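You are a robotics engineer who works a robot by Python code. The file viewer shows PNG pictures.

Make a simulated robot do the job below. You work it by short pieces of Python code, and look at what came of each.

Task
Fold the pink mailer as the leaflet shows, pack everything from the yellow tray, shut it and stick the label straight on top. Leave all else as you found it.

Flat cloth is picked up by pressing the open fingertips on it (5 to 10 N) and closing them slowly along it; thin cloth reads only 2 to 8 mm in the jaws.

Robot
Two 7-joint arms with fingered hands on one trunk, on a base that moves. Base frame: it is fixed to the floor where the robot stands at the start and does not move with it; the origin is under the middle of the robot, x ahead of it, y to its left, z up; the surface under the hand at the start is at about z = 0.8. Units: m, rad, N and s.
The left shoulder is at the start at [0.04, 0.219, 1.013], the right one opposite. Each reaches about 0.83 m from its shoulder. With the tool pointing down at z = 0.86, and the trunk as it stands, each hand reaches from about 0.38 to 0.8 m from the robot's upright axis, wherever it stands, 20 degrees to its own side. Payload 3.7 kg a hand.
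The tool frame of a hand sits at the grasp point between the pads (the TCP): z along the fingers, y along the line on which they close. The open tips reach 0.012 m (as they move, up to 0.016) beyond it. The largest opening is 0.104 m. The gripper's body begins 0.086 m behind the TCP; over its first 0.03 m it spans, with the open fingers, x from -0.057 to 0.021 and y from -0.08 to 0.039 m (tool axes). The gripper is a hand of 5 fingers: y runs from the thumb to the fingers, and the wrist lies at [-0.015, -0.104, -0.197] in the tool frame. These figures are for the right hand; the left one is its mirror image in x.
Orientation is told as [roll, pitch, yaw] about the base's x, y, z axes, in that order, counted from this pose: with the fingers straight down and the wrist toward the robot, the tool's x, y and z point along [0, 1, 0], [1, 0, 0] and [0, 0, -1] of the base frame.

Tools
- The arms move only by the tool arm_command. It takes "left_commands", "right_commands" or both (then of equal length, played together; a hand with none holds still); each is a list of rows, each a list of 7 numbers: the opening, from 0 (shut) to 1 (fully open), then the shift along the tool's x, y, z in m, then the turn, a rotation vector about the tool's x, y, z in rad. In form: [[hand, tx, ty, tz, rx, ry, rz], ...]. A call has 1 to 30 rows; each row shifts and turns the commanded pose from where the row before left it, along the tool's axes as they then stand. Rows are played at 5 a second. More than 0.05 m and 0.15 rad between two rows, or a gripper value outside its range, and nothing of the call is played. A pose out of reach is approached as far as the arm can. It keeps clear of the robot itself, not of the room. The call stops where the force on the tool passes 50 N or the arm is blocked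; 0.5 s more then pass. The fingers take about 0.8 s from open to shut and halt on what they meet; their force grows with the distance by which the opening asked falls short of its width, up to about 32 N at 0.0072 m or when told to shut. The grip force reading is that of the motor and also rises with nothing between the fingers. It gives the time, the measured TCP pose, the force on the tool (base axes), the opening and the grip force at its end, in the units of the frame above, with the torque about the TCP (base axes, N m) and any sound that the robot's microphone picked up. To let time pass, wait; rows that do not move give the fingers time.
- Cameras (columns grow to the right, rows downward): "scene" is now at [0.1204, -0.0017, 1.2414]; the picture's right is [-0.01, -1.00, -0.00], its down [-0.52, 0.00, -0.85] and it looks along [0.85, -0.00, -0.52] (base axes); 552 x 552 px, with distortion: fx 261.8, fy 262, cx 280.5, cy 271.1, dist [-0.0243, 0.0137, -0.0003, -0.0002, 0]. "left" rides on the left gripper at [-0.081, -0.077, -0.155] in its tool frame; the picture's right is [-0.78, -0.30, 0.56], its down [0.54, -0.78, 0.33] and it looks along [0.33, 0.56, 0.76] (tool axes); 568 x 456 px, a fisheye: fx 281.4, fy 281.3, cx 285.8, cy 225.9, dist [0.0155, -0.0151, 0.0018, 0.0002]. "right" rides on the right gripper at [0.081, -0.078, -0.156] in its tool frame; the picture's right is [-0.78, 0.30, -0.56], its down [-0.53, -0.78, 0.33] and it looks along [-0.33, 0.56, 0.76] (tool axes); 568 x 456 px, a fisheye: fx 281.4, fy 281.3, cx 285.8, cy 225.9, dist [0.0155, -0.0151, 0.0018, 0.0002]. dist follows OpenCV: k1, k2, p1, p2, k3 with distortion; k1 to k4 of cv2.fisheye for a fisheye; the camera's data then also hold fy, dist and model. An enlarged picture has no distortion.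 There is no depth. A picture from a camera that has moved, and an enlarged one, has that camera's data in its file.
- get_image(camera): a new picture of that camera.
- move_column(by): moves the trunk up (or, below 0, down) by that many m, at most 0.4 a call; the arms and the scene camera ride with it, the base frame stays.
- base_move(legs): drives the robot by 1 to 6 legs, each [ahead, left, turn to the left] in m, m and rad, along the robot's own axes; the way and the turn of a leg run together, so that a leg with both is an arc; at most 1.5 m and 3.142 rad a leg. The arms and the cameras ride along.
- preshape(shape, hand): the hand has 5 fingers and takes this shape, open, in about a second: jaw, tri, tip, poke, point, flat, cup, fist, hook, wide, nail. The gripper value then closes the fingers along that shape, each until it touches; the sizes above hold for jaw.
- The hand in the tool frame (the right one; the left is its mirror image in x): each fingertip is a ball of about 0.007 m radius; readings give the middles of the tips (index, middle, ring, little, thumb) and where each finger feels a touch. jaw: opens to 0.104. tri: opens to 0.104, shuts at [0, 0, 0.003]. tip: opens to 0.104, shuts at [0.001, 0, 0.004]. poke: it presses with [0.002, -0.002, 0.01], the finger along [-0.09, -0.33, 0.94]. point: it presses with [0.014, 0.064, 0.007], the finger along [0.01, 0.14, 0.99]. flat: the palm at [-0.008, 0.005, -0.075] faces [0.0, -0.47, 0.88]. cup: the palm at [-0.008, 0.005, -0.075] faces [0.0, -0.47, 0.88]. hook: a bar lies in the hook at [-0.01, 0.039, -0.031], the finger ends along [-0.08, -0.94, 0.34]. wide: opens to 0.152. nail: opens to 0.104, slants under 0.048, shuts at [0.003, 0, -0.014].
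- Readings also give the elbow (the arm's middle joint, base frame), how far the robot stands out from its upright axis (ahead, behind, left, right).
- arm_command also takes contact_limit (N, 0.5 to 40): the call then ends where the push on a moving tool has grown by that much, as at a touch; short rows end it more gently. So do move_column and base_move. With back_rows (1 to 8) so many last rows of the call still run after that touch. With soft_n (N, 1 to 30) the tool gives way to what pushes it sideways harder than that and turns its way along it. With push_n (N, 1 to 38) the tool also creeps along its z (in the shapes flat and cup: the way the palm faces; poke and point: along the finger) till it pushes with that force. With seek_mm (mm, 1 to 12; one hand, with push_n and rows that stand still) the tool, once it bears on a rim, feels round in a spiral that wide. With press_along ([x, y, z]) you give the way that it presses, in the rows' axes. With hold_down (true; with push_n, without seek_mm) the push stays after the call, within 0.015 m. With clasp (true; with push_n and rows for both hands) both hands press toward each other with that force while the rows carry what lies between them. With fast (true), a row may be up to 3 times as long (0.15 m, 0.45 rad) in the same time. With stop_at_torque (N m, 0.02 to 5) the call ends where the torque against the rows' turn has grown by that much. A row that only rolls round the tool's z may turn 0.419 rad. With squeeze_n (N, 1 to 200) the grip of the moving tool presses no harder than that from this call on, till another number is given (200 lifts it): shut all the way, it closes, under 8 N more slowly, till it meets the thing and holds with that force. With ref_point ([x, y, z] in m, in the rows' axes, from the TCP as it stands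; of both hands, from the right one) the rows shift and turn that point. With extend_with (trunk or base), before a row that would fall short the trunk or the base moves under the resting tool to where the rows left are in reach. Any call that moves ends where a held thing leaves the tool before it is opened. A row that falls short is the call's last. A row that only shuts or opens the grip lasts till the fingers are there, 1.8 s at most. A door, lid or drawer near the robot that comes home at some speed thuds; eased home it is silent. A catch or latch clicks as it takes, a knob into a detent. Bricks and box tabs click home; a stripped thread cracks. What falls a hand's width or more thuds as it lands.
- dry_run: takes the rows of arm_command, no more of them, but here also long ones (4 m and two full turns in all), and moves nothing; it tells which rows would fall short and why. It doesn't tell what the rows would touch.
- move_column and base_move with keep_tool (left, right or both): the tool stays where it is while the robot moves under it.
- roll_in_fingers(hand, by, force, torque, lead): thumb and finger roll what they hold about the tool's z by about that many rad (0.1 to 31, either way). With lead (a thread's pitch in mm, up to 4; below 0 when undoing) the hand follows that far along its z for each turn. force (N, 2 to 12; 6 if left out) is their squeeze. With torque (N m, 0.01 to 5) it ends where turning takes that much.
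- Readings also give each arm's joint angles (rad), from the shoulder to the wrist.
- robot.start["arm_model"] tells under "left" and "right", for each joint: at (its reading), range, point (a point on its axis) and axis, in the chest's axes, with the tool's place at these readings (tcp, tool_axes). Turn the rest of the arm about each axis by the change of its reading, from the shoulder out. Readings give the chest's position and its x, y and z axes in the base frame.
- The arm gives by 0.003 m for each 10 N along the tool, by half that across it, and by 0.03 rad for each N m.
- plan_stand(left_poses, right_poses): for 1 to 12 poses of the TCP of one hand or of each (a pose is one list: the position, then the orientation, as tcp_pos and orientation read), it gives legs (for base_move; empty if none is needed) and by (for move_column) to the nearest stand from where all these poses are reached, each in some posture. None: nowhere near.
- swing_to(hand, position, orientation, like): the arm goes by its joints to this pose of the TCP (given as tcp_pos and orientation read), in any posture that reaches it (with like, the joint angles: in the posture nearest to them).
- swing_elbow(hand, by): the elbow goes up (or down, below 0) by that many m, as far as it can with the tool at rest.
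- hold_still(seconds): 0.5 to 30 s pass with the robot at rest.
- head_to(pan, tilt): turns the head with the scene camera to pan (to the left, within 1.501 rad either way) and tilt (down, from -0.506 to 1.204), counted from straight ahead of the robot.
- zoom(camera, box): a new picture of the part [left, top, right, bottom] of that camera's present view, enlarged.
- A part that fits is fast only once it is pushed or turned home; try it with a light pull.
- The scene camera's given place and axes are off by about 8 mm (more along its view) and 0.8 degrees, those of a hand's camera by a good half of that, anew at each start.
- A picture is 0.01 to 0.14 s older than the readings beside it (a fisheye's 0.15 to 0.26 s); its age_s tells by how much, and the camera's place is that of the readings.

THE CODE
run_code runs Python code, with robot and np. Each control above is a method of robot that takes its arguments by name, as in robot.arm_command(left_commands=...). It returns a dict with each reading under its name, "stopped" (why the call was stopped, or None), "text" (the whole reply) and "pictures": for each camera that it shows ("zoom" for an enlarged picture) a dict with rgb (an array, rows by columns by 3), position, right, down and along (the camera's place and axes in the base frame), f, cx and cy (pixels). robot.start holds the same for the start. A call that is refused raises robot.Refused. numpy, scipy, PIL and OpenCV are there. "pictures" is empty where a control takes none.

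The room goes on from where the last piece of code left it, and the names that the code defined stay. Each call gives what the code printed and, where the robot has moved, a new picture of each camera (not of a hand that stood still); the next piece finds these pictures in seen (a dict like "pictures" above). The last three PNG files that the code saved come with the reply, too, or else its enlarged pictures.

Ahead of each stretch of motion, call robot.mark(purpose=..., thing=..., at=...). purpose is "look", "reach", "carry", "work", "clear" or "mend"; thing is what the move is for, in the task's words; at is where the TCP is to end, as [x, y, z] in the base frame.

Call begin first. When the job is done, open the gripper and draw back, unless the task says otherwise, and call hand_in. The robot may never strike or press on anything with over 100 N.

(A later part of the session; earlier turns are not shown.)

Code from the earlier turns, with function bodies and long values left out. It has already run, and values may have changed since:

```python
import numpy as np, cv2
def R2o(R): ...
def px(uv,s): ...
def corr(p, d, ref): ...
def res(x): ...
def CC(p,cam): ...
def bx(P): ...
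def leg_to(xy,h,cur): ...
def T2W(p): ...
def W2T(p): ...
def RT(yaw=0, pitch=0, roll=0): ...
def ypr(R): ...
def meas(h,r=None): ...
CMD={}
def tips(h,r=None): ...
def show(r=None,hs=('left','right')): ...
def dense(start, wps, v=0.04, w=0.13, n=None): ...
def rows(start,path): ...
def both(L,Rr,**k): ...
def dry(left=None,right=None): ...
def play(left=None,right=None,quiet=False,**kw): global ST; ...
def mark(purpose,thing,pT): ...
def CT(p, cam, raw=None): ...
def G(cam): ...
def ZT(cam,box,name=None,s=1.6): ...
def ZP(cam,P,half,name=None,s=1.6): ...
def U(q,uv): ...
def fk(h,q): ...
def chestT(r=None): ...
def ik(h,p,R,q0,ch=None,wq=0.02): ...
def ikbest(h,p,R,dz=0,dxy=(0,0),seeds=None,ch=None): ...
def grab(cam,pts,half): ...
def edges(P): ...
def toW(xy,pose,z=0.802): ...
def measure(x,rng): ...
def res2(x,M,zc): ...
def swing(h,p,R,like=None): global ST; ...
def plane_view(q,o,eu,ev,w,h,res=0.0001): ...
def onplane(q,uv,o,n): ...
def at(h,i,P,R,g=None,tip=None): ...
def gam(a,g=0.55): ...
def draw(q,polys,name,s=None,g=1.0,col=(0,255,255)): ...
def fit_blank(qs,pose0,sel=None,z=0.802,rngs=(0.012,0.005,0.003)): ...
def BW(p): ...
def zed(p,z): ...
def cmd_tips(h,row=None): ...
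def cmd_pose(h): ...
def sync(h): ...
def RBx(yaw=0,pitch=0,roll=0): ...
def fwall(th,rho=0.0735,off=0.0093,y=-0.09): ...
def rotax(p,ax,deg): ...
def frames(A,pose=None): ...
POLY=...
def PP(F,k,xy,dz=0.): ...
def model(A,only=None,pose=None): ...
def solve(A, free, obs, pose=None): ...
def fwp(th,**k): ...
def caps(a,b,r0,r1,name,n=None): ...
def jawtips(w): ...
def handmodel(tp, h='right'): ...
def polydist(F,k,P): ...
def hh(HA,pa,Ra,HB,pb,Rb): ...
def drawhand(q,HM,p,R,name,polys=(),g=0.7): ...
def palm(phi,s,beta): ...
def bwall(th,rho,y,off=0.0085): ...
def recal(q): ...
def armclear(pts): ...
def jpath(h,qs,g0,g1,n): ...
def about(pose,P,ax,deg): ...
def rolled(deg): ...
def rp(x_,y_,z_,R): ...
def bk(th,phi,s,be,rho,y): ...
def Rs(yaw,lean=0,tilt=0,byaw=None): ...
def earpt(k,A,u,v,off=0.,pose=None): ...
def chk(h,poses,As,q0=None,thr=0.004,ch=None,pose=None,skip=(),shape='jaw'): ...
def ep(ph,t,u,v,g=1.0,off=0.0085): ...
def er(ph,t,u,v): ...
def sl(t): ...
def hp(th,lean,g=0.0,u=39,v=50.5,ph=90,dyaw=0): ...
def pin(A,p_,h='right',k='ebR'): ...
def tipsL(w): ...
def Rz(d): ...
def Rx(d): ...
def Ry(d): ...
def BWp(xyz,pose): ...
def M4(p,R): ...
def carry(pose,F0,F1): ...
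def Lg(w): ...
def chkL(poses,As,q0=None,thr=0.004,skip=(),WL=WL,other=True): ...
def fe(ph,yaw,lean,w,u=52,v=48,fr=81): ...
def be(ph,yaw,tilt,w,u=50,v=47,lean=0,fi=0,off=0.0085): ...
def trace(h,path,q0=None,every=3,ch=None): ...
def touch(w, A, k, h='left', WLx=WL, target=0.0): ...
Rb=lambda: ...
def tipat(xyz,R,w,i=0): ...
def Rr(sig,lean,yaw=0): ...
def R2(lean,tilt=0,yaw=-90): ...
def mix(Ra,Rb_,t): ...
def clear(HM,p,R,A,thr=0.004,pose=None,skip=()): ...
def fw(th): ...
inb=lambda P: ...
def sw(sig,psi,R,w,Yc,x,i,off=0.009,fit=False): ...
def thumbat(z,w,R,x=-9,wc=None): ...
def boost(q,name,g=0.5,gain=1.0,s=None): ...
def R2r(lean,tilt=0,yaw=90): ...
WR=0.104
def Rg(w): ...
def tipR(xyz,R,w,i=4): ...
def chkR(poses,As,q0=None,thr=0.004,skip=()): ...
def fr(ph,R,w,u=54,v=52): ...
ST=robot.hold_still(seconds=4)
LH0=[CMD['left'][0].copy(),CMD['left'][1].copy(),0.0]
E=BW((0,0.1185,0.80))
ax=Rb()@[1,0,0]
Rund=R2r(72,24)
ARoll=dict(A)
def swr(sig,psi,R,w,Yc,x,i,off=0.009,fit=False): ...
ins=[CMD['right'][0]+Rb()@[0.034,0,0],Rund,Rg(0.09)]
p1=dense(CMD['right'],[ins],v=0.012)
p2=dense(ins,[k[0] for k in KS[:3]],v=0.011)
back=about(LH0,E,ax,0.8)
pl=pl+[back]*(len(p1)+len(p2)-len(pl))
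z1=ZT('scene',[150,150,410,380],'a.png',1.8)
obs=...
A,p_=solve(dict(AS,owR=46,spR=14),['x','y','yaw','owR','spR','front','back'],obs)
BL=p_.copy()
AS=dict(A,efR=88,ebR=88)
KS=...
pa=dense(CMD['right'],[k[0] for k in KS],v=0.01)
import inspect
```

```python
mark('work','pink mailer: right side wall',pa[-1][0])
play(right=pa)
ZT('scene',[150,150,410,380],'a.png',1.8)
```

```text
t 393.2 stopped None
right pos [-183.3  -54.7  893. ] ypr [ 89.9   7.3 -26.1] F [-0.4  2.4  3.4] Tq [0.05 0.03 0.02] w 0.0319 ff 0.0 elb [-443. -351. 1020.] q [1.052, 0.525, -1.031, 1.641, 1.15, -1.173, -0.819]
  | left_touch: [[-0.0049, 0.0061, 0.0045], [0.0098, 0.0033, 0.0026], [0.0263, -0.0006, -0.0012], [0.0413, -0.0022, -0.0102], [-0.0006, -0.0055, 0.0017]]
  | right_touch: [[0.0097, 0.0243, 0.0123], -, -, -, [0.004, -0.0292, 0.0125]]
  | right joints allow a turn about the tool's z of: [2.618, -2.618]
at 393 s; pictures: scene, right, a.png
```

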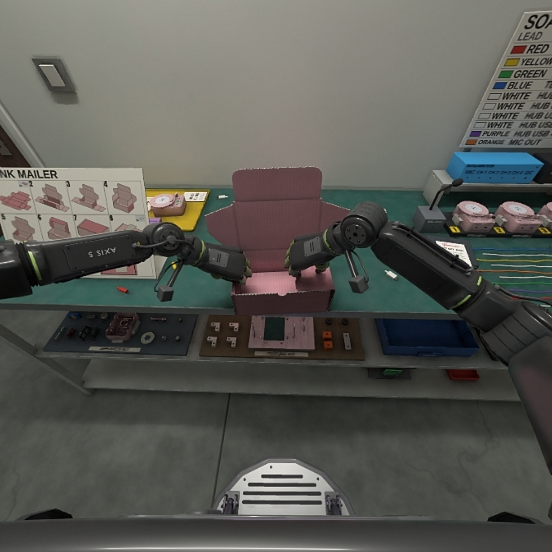

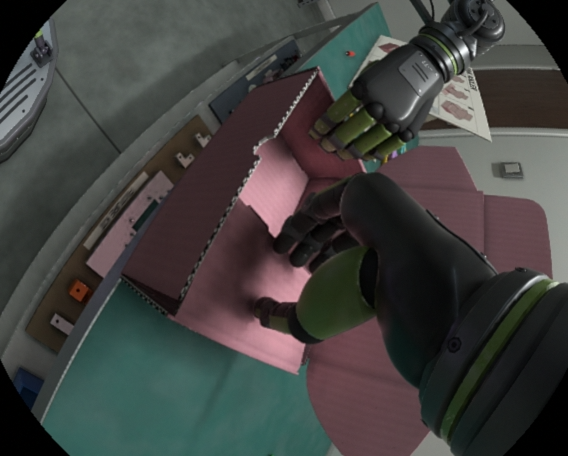

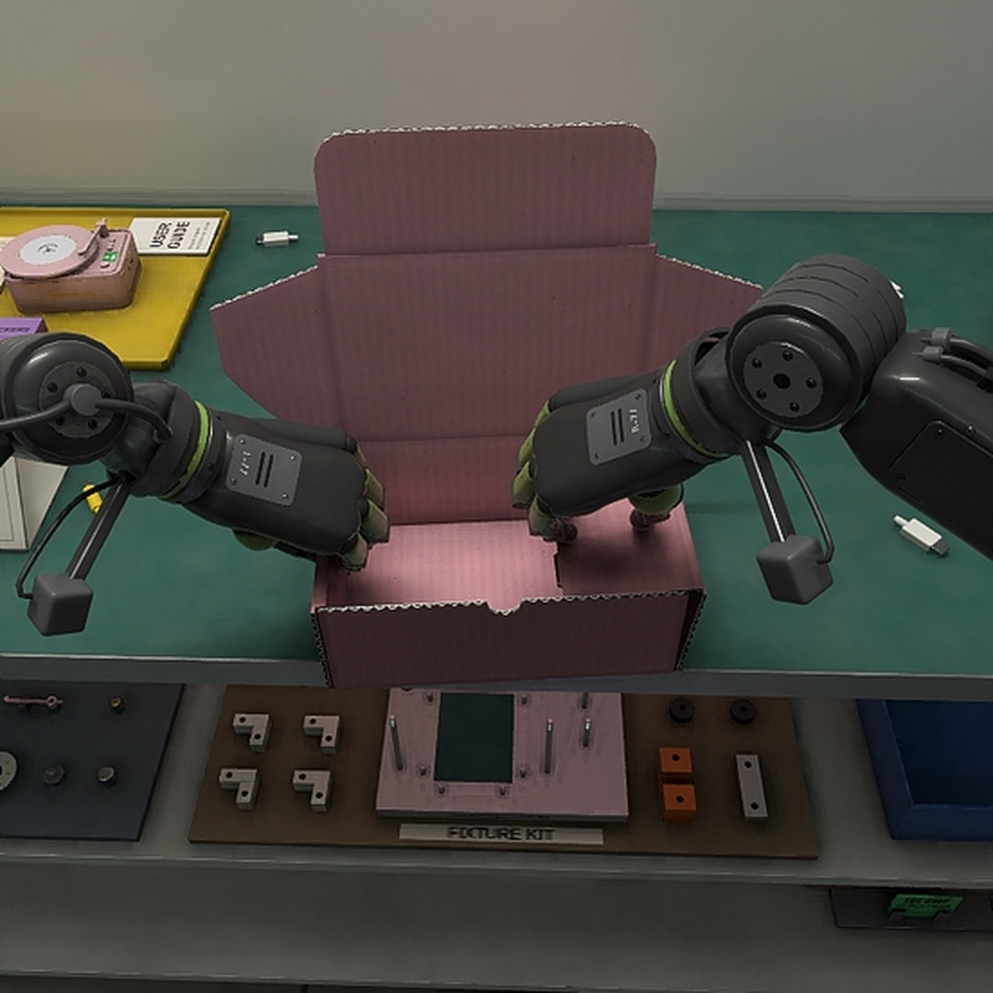

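```python
qs=G('scene'); qr=G('right')
A=dict(AS,owR=80,spR=95,iwR=7)
z1=ZT('scene',[270,230,350,320],'a.png',2.0)
z2=ZT('right',[100,130,360,390],'b.png',1.8)
print(BL, AS)
print(tips('right'))
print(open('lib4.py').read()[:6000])
```

```text
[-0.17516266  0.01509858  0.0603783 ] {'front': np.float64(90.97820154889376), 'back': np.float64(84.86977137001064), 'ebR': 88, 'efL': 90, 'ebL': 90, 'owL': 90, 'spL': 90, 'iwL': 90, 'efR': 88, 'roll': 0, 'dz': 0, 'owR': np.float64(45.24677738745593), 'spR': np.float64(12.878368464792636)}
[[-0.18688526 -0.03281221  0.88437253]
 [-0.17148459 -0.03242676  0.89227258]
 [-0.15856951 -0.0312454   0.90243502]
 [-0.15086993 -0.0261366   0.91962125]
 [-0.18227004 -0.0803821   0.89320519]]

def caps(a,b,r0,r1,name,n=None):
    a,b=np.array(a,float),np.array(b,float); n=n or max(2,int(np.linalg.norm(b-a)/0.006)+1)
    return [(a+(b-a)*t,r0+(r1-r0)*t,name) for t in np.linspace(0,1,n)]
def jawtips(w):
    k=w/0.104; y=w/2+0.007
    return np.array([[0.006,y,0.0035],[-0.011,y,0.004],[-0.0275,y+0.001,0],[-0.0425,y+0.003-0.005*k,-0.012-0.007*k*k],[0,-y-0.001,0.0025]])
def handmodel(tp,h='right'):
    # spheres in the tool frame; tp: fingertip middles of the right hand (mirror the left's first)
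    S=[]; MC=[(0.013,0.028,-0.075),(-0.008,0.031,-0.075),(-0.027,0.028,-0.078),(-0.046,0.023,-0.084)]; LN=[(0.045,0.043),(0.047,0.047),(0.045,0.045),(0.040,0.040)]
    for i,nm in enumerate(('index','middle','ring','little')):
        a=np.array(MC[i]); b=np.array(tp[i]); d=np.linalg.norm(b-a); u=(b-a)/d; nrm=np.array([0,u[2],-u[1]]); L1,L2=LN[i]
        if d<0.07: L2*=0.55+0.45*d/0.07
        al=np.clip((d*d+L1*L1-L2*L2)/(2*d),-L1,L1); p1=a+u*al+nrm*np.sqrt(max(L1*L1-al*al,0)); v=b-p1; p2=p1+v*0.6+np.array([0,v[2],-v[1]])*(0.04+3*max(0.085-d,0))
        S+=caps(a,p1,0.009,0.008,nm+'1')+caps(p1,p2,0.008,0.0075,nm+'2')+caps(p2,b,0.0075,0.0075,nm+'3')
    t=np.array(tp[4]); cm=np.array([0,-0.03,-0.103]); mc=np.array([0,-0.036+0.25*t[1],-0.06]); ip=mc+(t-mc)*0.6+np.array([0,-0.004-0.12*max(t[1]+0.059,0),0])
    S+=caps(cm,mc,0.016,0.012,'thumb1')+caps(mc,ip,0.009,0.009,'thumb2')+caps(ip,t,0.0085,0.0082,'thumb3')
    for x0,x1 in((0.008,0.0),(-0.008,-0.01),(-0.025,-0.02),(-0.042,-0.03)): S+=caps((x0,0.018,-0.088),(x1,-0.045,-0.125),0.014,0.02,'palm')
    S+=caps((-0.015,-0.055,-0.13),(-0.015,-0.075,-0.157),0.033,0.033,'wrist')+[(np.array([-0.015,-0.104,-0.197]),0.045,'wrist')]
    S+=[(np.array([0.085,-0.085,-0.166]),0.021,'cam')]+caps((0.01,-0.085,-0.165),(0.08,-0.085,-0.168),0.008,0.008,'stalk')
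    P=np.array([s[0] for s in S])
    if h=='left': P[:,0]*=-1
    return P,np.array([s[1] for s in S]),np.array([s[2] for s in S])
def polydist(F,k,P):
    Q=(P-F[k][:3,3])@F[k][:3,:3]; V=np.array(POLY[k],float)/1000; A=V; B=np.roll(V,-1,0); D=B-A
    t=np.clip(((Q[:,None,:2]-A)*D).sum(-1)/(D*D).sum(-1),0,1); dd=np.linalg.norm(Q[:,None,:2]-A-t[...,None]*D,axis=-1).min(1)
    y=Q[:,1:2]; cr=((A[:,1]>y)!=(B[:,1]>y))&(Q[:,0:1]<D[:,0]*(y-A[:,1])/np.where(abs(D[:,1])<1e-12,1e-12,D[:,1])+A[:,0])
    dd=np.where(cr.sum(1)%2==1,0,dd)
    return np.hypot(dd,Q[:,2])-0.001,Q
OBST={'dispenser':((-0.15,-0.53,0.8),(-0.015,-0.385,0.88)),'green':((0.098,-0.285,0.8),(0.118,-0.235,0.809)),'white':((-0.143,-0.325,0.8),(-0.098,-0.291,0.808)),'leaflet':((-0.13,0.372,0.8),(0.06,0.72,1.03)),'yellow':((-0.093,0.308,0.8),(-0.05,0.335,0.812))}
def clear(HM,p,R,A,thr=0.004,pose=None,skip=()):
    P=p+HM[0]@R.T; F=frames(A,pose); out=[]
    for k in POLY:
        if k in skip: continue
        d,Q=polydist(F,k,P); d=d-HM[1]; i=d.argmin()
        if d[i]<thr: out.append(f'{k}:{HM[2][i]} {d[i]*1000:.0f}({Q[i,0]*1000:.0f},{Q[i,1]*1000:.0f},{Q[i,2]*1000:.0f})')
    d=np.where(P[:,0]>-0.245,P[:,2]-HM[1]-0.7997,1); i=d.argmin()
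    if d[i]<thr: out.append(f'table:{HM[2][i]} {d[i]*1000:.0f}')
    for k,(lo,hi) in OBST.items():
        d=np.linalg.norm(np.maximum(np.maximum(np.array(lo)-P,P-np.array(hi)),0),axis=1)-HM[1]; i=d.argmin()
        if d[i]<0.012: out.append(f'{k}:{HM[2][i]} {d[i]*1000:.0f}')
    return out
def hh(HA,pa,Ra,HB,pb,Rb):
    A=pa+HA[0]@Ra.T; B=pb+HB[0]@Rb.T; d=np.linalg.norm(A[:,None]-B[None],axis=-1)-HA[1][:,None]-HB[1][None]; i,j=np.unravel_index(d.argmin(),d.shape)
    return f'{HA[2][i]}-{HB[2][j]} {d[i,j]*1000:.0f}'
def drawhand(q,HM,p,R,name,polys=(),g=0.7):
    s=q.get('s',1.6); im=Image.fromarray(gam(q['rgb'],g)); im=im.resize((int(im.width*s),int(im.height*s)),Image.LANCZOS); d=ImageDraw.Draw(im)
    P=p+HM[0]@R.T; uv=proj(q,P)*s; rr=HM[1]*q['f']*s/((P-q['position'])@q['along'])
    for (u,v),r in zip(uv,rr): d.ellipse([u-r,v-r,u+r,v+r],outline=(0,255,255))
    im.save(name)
at 393 s; pictures: a.png, b.png
```

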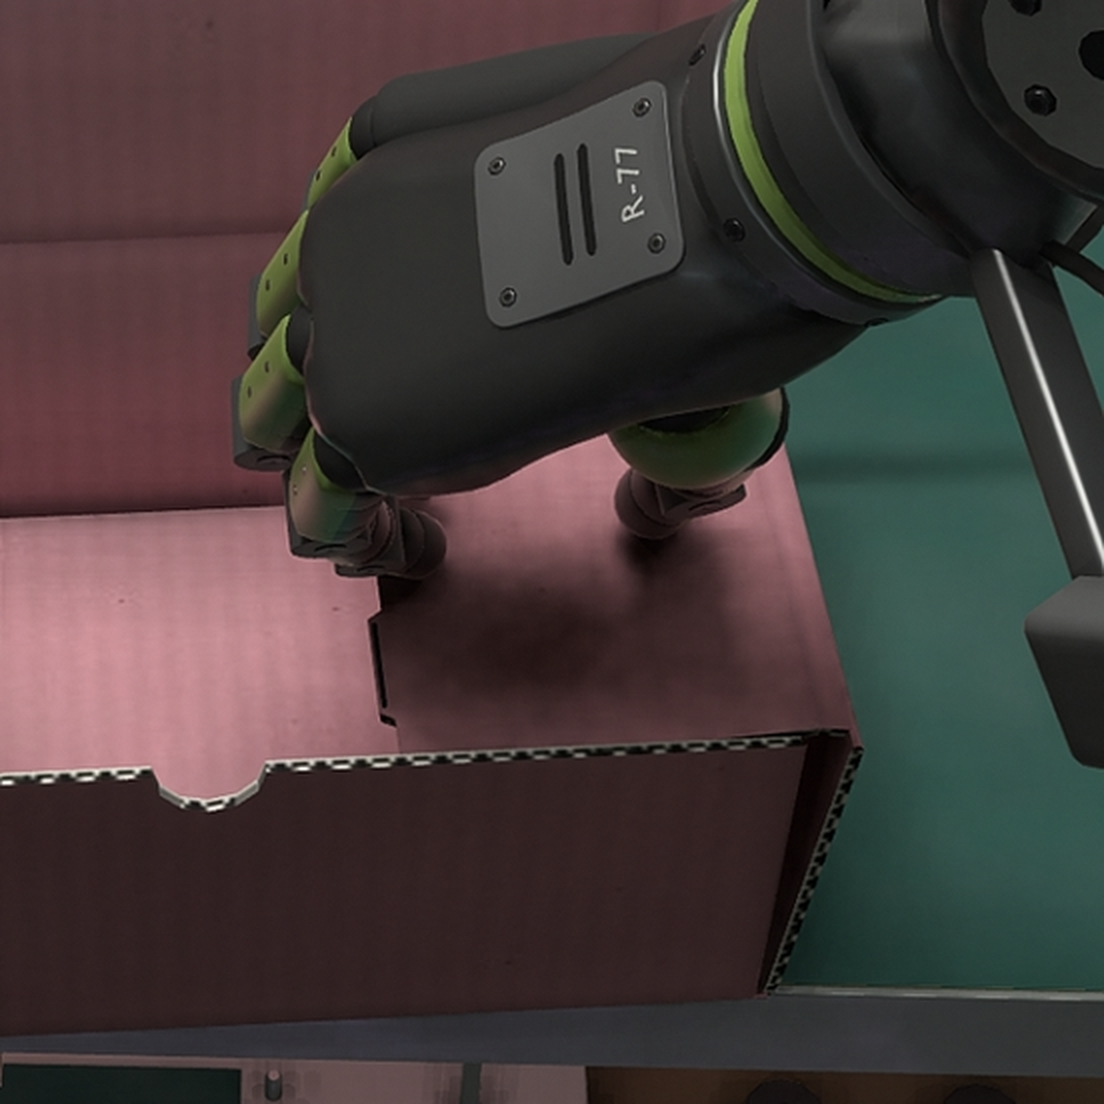

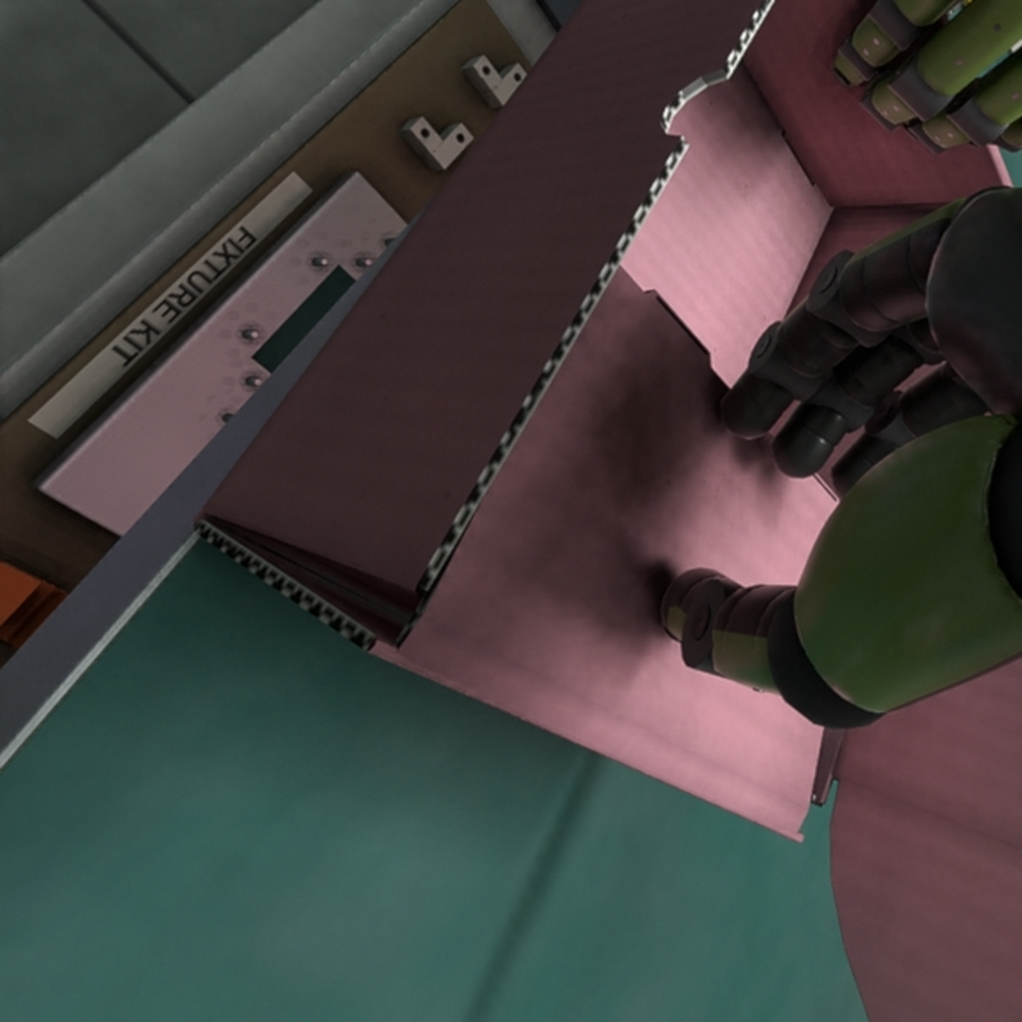

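```python
print(POLY['owR'],POLY['spR'],POLY['iwR'],POLY['front'])
def p2(uv,s): return px(uv,s)
obs=[(z1,px((398,752),2.0),'iwR',(-69.9,-288.6)),
     (z1,px((372,620),2.0),'iwR',(-20,-292.3)),
     (z1,px((862,748),2.0),'owR',(-74.2,-201.5)),
     (z1,px((775,990),2.0),'owR',(-74.2,-117.5)),
     (z2,px((197,526),1.8),'owR',(-74.2,-117.5)),
     (z2,px((370,651),1.8),'owR',(-74.2,-201.5)),
     (z2,px((802,841),1.8),'owR',(74.2,-201.5)),
     (z2,px((620,266),1.8),'iwR',(-69.9,-288.6)),
    ]
A1,pose=solve(dict(AS,owR=80,spR=95,iwR=7),['owR','spR','iwR'],[o for i,o in enumerate(obs) if i!=1])
print(A1,pose)
```

```text
[(-75.4, -117.5), (-75.4, -201.5), (75.4, -201.5), (75.4, -117.5)] [(-69.9, -201.5), (-69.9, -207.8), (69.9, -207.8), (69.9, -201.5)] [(-69.9, -207.8), (-69.9, -288.6), (69.9, -288.6), (69.9, -207.8)] [(-74.2, -115.3), (-156.7, -115.3), (-156.7, -11), (-149, -8), (-146, 0), (-149, 8), (-156.7, 11), (-156.7, 115.3), (-74.2, 115.3)]
{'owR': 124.9, 'spR': -187.8, 'iwR': 180.0} res mm [ 49.6  86.7 131.2  50.2  50.1 124.3  80.1]
{'front': np.float64(90.97820154889376), 'back': np.float64(84.86977137001064), 'ebR': 88, 'efL': 90, 'ebL': 90, 'owL': 90, 'spL': 90, 'iwL': 90, 'efR': 88, 'roll': 0, 'dz': 0, 'owR': np.float64(124.85419653826483), 'spR': np.float64(-187.78127521141556), 'iwR': np.float64(179.96239746956914)} [-0.17516266  0.01509858  0.0603783 ]
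at 393 s; pictures: none, as the robot has not moved
```

```python
obs=[(z1,(398,752),'iwR',(-69.9,-288.6)),
     (z1,(862,748),'owR',(-75.4,-201.5)),
     (z1,(775,990),'owR',(-75.4,-117.5)),
     (z2,(197,526),'owR',(-75.4,-117.5)),
     (z2,(370,651),'owR',(-75.4,-201.5)),
     (z2,(802,841),'owR',(75.4,-201.5)),
     (z2,(620,266),'iwR',(-69.9,-288.6)),
    ]
A1,pose=solve(dict(AS,owR=80,spR=95,iwR=7),['owR','spR','iwR'],obs)
A1,pose=solve(dict(AS,owR=80,spR=95,iwR=7),['owR','iwR','x','y'],obs[1:6]+obs[:1]+obs[6:])
draw(z1,model(A1,['owR','spR','iwR','front'],pose),'a.png')
draw(z2,model(A1,['owR','spR','iwR','front'],pose),'b.png')
```

```text
{'owR': 83.1, 'spR': 88.6, 'iwR': 12.5} res mm [3.5 1.8 2.7 4.1 0.5 0.9 4.1]
{'owR': 85.3, 'iwR': 4.3, 'x': -173.8, 'y': 11.9} res mm [2.6 0.5 0.7 1.3 1.  3.3 3.3]
at 393 s; pictures: a.png, b.png
```

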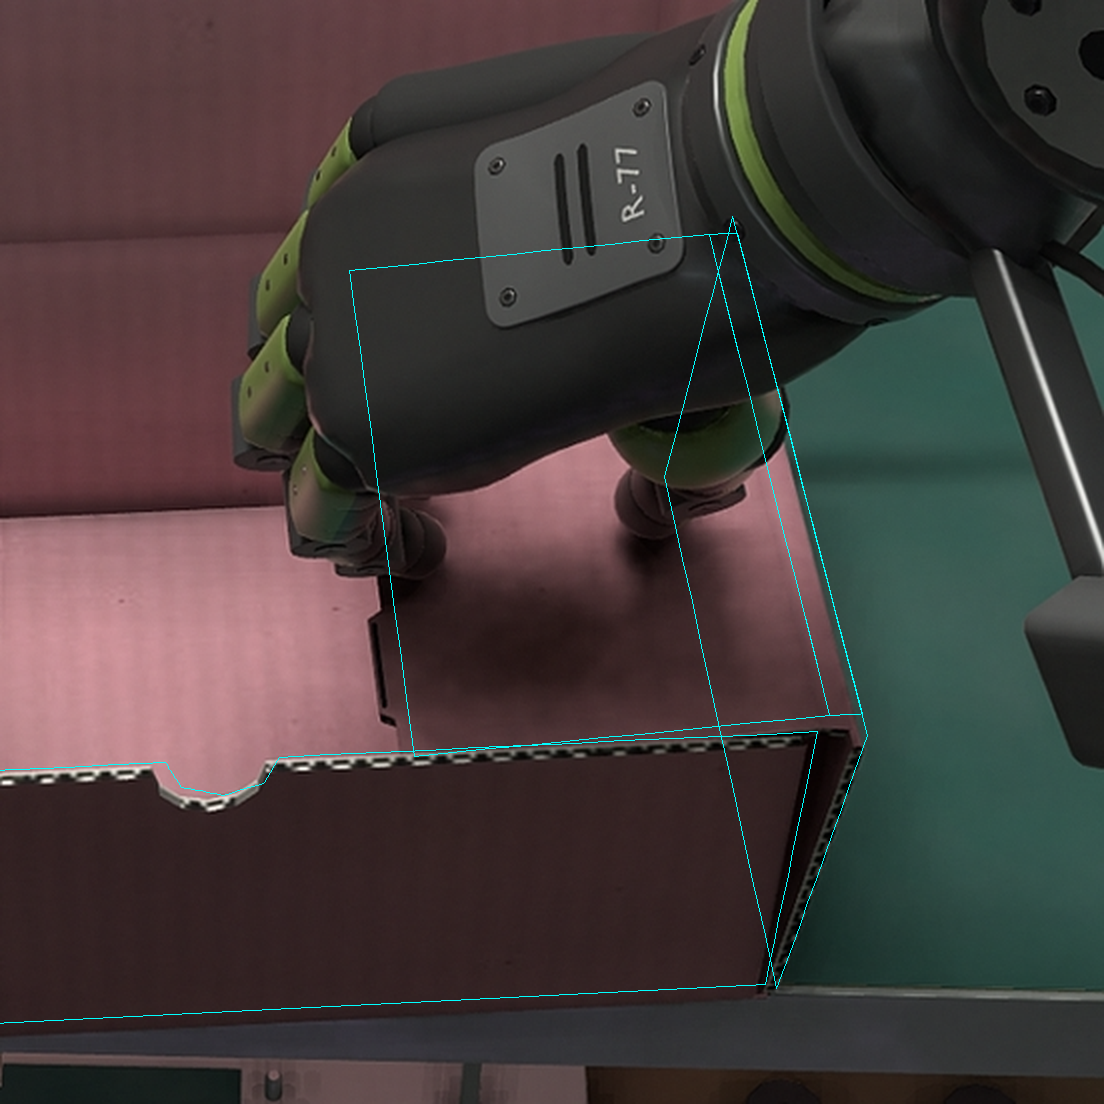

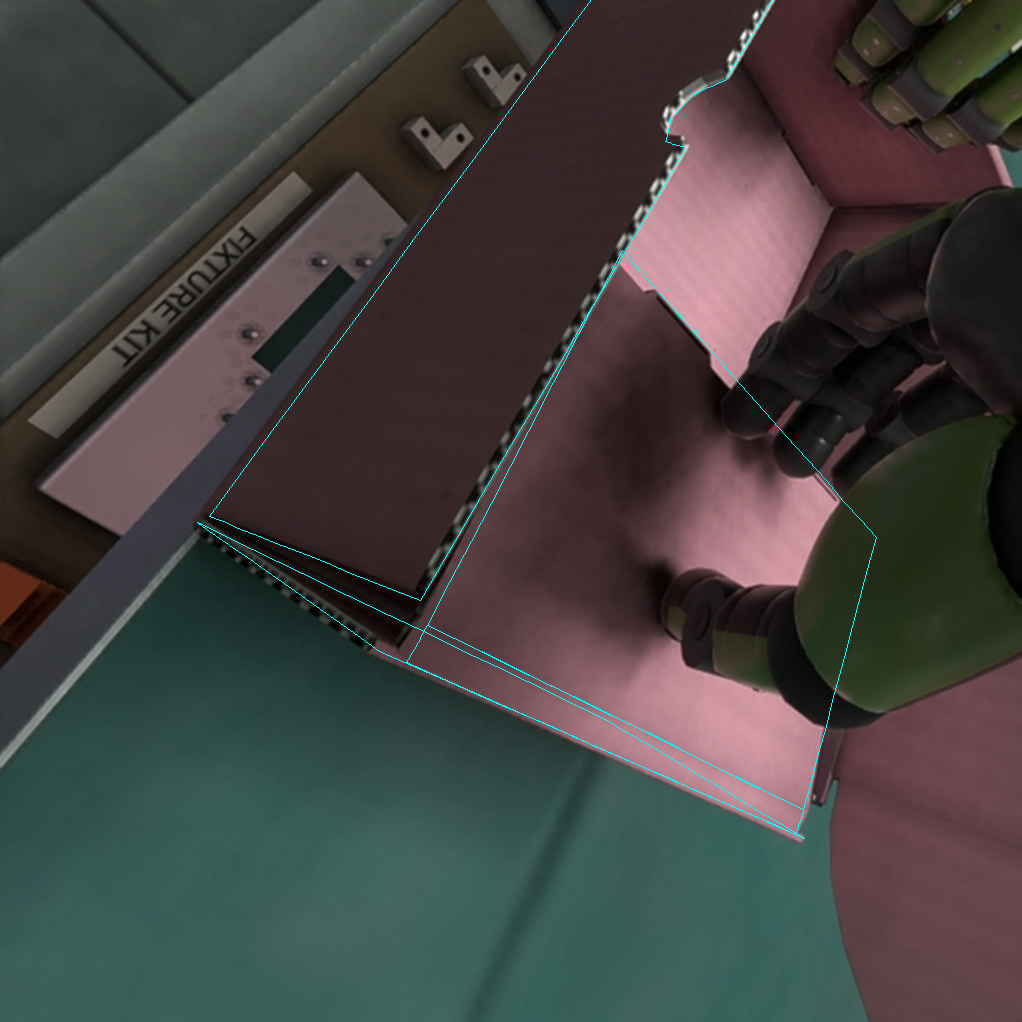

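```python
BL[1]=0.0135; BL[0]=-0.1748
K2=[swr(85,106,R2r(25,-10),0.075,272,-15,0,0.0085),swr(87,122,R2r(24,-6),0.078,268,-14,0,0.0085),swr(88,138,R2r(23,-4),0.052,264,-13,0,0.0085)]
chkR([k[0] for k in K2],[k[1] for k in K2],thr=0.006)
for k in K2:
    P=k[0][0]+jawtips(k[0][2]*0.104)@k[0][1].T
    print((P*1000).round(0).tolist())
pa=dense(CMD['right'],[k[0] for k in K2],v=0.015,w=0.08)
print(len(pa))
for w_ in pa:
    P=w_[0]+jawtips(w_[2]*0.104)@w_[1].T
    print((P[[0,4]]*1000).round(0).tolist(), round(w_[2]*104))
print(dry(right=pa))
```

```text
[-183.  -84.  893.] q [ 1.05  0.58 -1.02  1.64  1.18 -1.2  -0.85] e0 elb [-450. -367. 1027.] ['iwR:index3 0(-15,-272,-9)'] [] middle1-middle1 96
[-180.  -91.  873.] q [ 1.    0.6  -0.99  1.59  1.26 -1.13 -0.97] e0 elb [-460. -373. 1016.] ['iwR:index3 0(-14,-268,-9)'] [] middle1-middle1 101
[-178.  -89.  858.] q [ 0.97  0.59 -0.98  1.54  1.3  -1.1  -1.03] e0 elb [-461. -369. 1008.] ['iwR:index3 0(-13,-264,-9)'] [] middle1-middle1 103
[[-187.0, -41.0, 881.0], [-171.0, -40.0, 888.0], [-158.0, -38.0, 898.0], [-151.0, -36.0, 918.0], [-183.0, -130.0, 898.0]]
[[-185.0, -46.0, 863.0], [-170.0, -45.0, 869.0], [-156.0, -43.0, 880.0], [-149.0, -43.0, 900.0], [-179.0, -138.0, 875.0]]
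[[-184.0, -56.0, 850.0], [-168.0, -55.0, 856.0], [-154.0, -53.0, 866.0], [-146.0, -52.0, 885.0], [-176.0, -123.0, 858.0]]
5
[[-188.0, -37.0, 882.0], [-183.0, -109.0, 896.0]] 58
[[-187.0, -40.0, 881.0], [-183.0, -128.0, 898.0]] 74
[[-186.0, -45.0, 874.0], [-181.0, -136.0, 889.0]] 77
[[-185.0, -46.0, 861.0], [-178.0, -138.0, 873.0]] 77
[[-184.0, -56.0, 850.0], [-176.0, -123.0, 858.0]] 52
every row is in reach
right fingertips at the last pose, as now bent (base frame): [[0.447, -0.11, 0.85], [0.462, -0.115, 0.857], [0.475, -0.119, 0.867], [0.484, -0.117, 0.884], [0.437, -0.158, 0.857]]
at 393 s; pictures: scene
```

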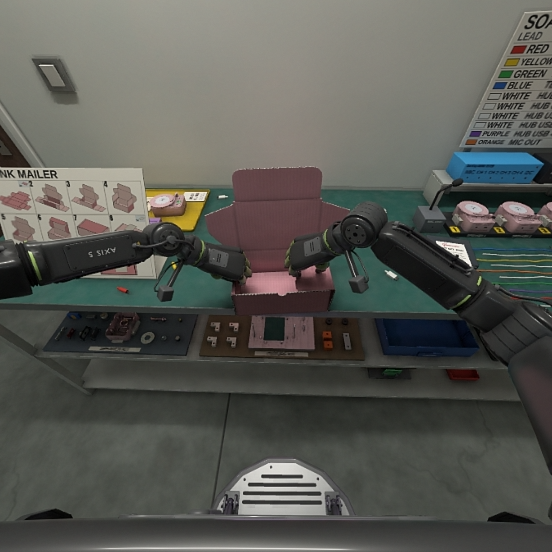

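```python
K2=[swr(84,102,R2r(26,-14),0.045,273,-15,0,0.0085),swr(85,106,R2r(25,-12),0.075,272,-15,0,0.0085),swr(87,122,R2r(24,-6),0.078,268,-14,0,0.0085),swr(88,138,R2r(23,-4),0.050,264,-13,0,0.0085)]
pa=dense(CMD['right'],[k[0] for k in K2],v=0.012,w=0.07)
for w_ in pa:
    P=w_[0]+jawtips(w_[2]*0.104)@w_[1].T
    print((P[[0,4]]*1000).round(0).tolist(), round(w_[2]*104))
mark('work','pink mailer: right inner wall',pa[-1][0])
play(right=pa)
z1=ZT('scene',[270,230,350,320],'a.png',1.8)
z2=ZT('right',[100,130,360,390],'b.png',1.8)
```

```text
[[-187.0, -39.0, 887.0], [-184.0, -89.0, 899.0]] 37
[[-186.0, -42.0, 886.0], [-184.0, -104.0, 903.0]] 50
[[-186.0, -41.0, 882.0], [-184.0, -127.0, 902.0]] 73
[[-186.0, -44.0, 876.0], [-183.0, -134.0, 894.0]] 77
[[-186.0, -46.0, 867.0], [-180.0, -138.0, 881.0]] 78
[[-185.0, -48.0, 858.0], [-178.0, -135.0, 869.0]] 73
[[-184.0, -56.0, 850.0], [-176.0, -121.0, 858.0]] 50
t 395.1 stopped None
right pos [-175.8  -95.1  859.5] ypr [ 91.4   4.2 -22.9] F [ -1.5 -11.    5.3] Tq [0.02 0.02 0.03] w 0.0369 ff 12.2 elb [-461. -372. 1010.] q [0.981, 0.586, -0.984, 1.536, 1.295, -1.115, -1.021]
  | left_touch: [[-0.0051, 0.0053, 0.0033], [0.0102, 0.0034, 0.0026], [0.0259, -0.0005, -0.0014], [0.0397, -0.0017, -0.0107], [-0.0005, -0.0049, 0.0029]]
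  | right_touch: [[0.0059, 0.0179, 0.0052], -, -, -, [0.0015, -0.0107, -0.0001]]
  | right joints allow a turn about the tool's z of: [2.793, -2.618]
at 396 s; pictures: scene, right, a.png, b.png
```

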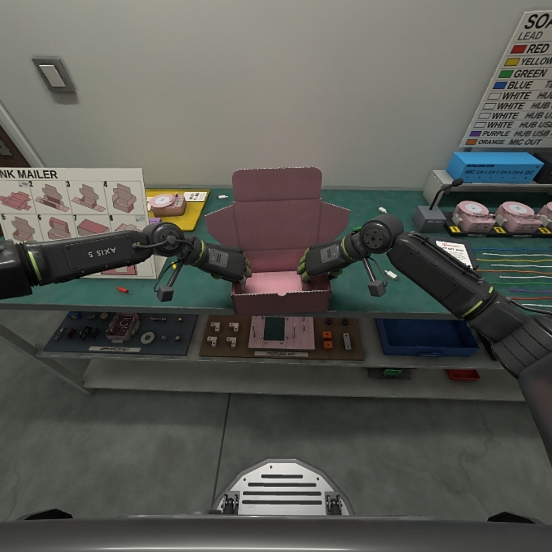

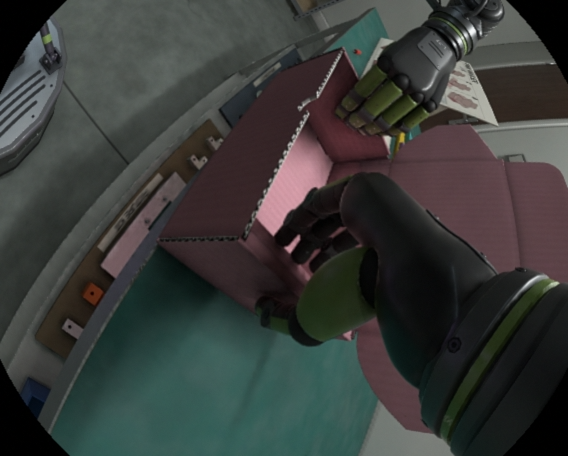

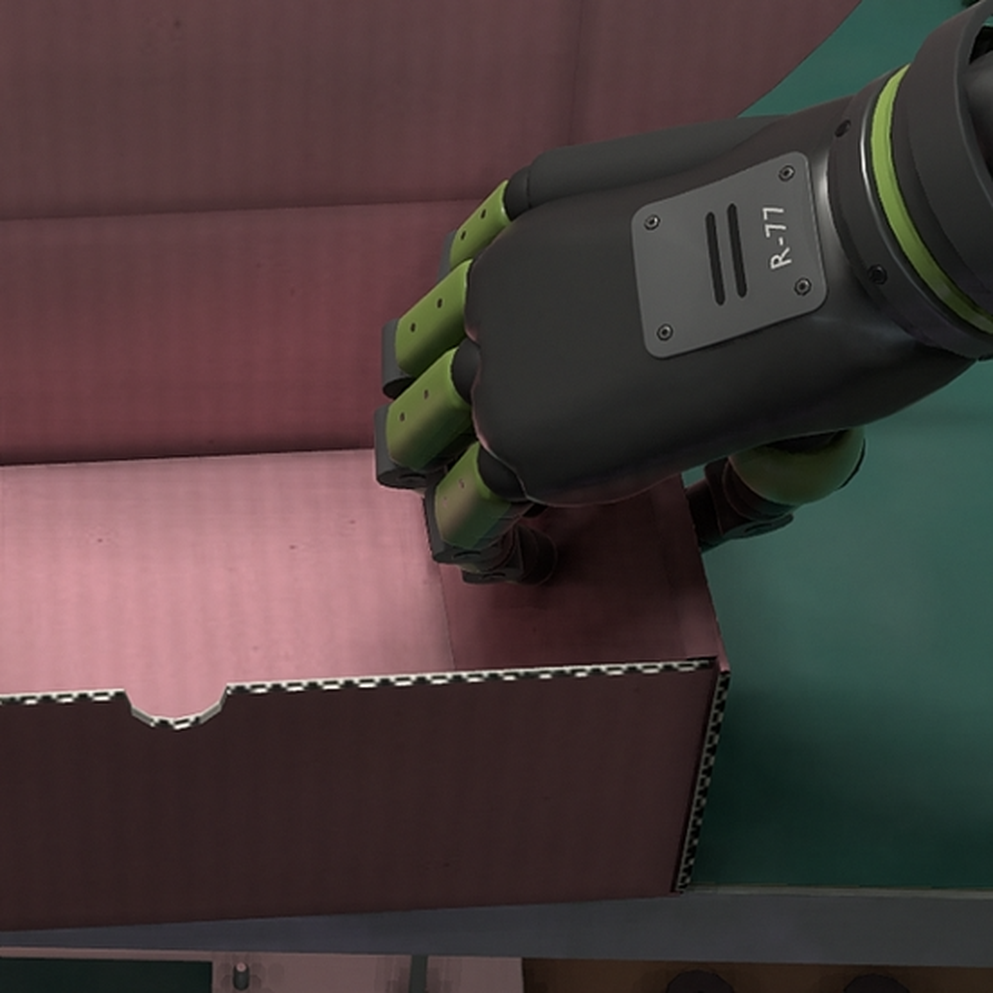

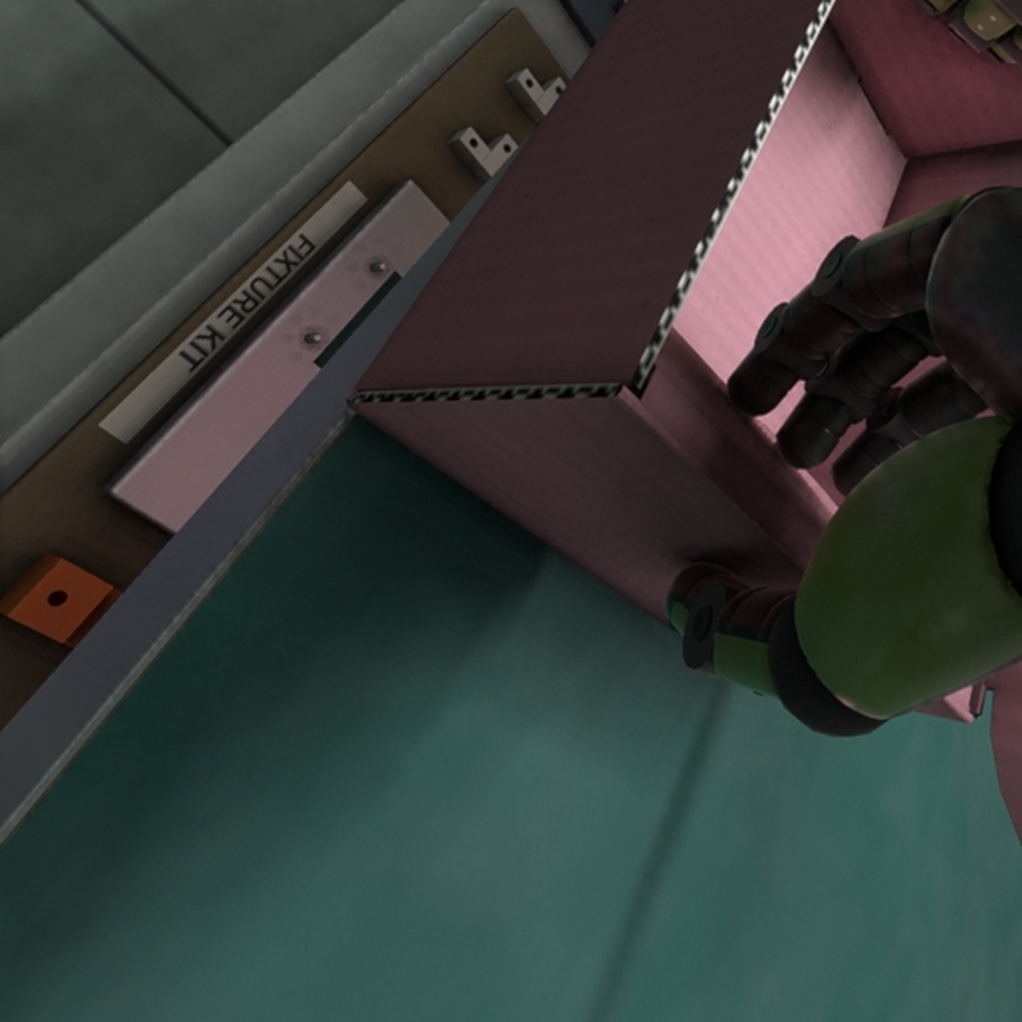

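```python
print((tips('right')*1000).round(1)); print(ST['right_fingertips']); print(CMD['right'][0],CMD['right'][2]*0.104)
show()
obs=[(z1,(727,672),'owR',(-75.4,-201.5)),
     (z1,(684,893),'owR',(-75.4,-117.5)),
     (z2,(350,403),'owR',(-75.4,-117.5)),
     (z2,(622,396),'owR',(-75.4,-201.5)),
     (z2,(972,722),'owR',(75.4,-201.5)),
    ]
A1,pose=solve(dict(AS,owR=88,spR=95,iwR=45),['owR','x','y','yaw'],obs)
ZT('scene',[150,150,410,380],'a.png',1.8)
```

```text
[[-180.3  -71.6  852.5]
 [-165.6  -71.9  861.1]
 [-151.7  -64.3  868.1]
 [-142.4  -60.7  884.8]
 [-176.  -110.9  860.3]]
[[0.0056, 0.0241, 0.0033], [-0.0112, 0.0228, 0.0012], [-0.0271, 0.0295, -0.0002], [-0.0423, 0.0317, -0.0122], [0.0006, -0.0158, 0.0001]]
[-0.17842147 -0.0875666   0.85770988] 0.05
t 395.1 stopped None
left pos [-180.9  129.5  858.1] ypr [-98.2   0.7  26.4] F [-2.9  4.2 15.6] Tq [-0.03 -0.02  0.05] w 0.0027 ff 27.7 elb [-447.  429. 1134.] q [1.513, 0.745, -1.84, 1.543, -1.14, 0.583, 1.777]
right pos [-175.8  -95.1  859.5] ypr [ 91.4   4.2 -22.9] F [ -1.5 -11.    5.3] Tq [0.02 0.02 0.03] w 0.0369 ff 12.2 elb [-461. -372. 1010.] q [0.981, 0.586, -0.984, 1.536, 1.295, -1.115, -1.021]
  | left_touch: [[-0.0051, 0.0053, 0.0033], [0.0102, 0.0034, 0.0026], [0.0259, -0.0005, -0.0014], [0.0397, -0.0017, -0.0107], [-0.0005, -0.0049, 0.0029]]
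  | right_touch: [[0.0059, 0.0179, 0.0052], -, -, -, [0.0015, -0.0107, -0.0001]]
  | right joints allow a turn about the tool's z of: [2.793, -2.618]
{'owR': 90.5, 'x': -174.4, 'y': 12.8, 'yaw': 3.3} res mm [1.7 0.5 1.5 0.8 0.7]
at 396 s; pictures: a.png
```

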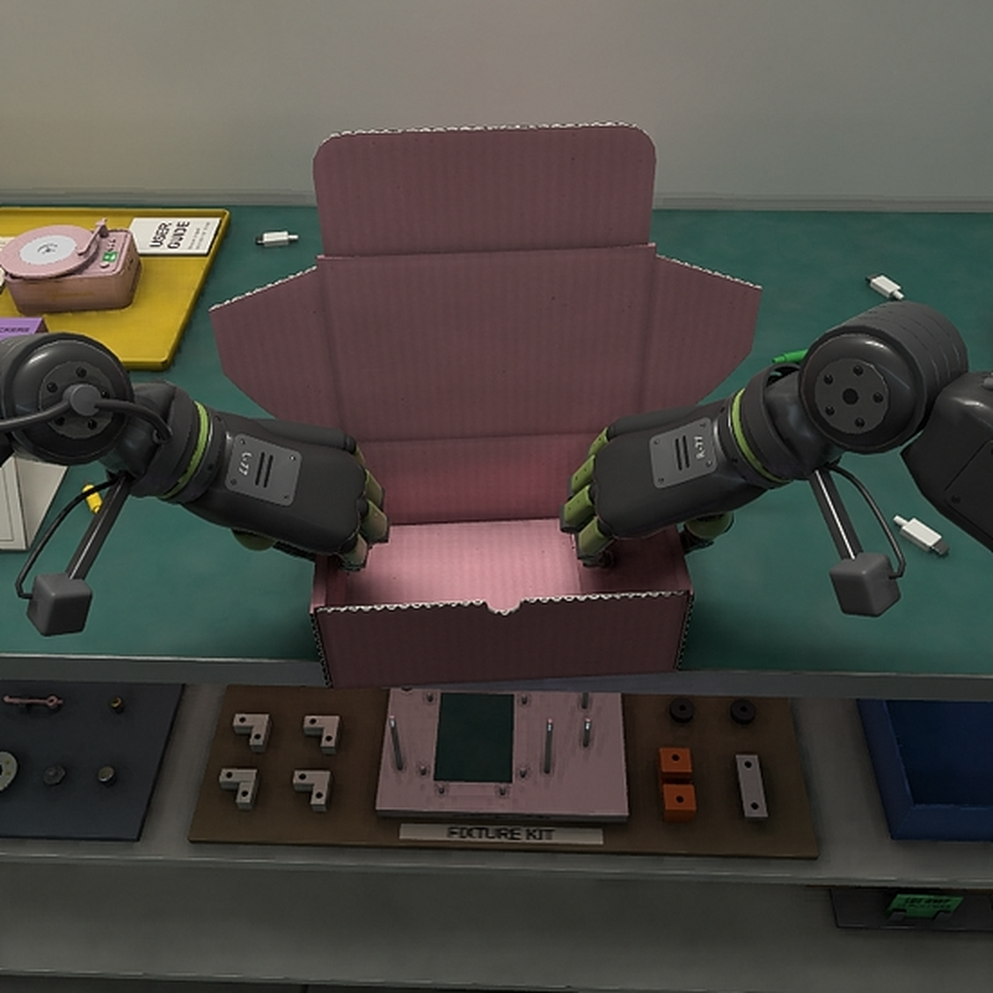

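```python
BL[:]=[-0.1746,0.0135,np.radians(3.4)]
def thumbatR(z,w,R,x=-9,wc=None,y=-0.126): return [BW((x/1000,y,z))-R@jawtips(w)[4],R,Rg(w if wc is None else wc)]
print(BW((0,0,0.85)))
W=[thumbatR(0.853,0.022,R2r(22,-2),-9,0.026),thumbatR(0.848,0.010,R2r(22,-1),-9,0.012),thumbatR(0.845,0.006,R2r(22,0),-9,0.0)]
for w_ in W: print((w_[0]*1000).round(1))
pa=dense(CMD['right'],W,v=0.006,w=0.05)
pa+= [pa[-1]]*2
print(len(pa))
mark('work','pink mailer: right inner wall',pa[-1][0])
play(right=pa)
print((tips('right')*1000).round(1))
z1=ZT('scene',[270,230,350,320],'a.png',1.8)
z2=ZT('left',[200,60,460,320],'b.png',1.8)
```

```text
[-0.1746  0.0135  0.85  ]
[-177.9  -93.8  854.7]
[-177.7  -99.8  850.1]
[-177.7 -101.9  847.3]
5
t 397.2 stopped None
right pos [-176.2 -100.9  853.9] ypr [ 93.5  -0.3 -22.7] F [ 0.  -3.3 12.8] Tq [0.   0.02 0.06] w 0.0231 ff 28.4 elb [-469. -381. 1005.] q [0.958, 0.623, -0.967, 1.496, 1.431, -1.066, -1.15]
  | left_mean force: [0.21, 1.1, 14.29]
  | left_touch: [[-0.005, 0.0049, 0.0041], [0.01, 0.0027, 0.0035], [0.0262, -0.0005, 0.0007], [0.0396, -0.002, -0.0107], [0.0003, -0.0041, 0.0015]]
  | right_mean force: [-1.36, -3.25, 12.14]
  | right_touch: [[0.0054, 0.0143, 0.0034], [-0.0099, 0.0128, 0.0041], [-0.0273, 0.0094, 0.0008], -, [0.0005, -0.0045, 0.0002]]
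  | right joints allow a turn about the tool's z of: [2.793, -2.443]
[[-182.4  -84.   849.3]
 [-165.6  -85.3  854.8]
 [-151.1  -84.   864.7]
 [-143.9  -81.8  882.2]
 [-175.5 -109.7  853.6]]
at 398 s; pictures: scene, right, a.png, b.png
```

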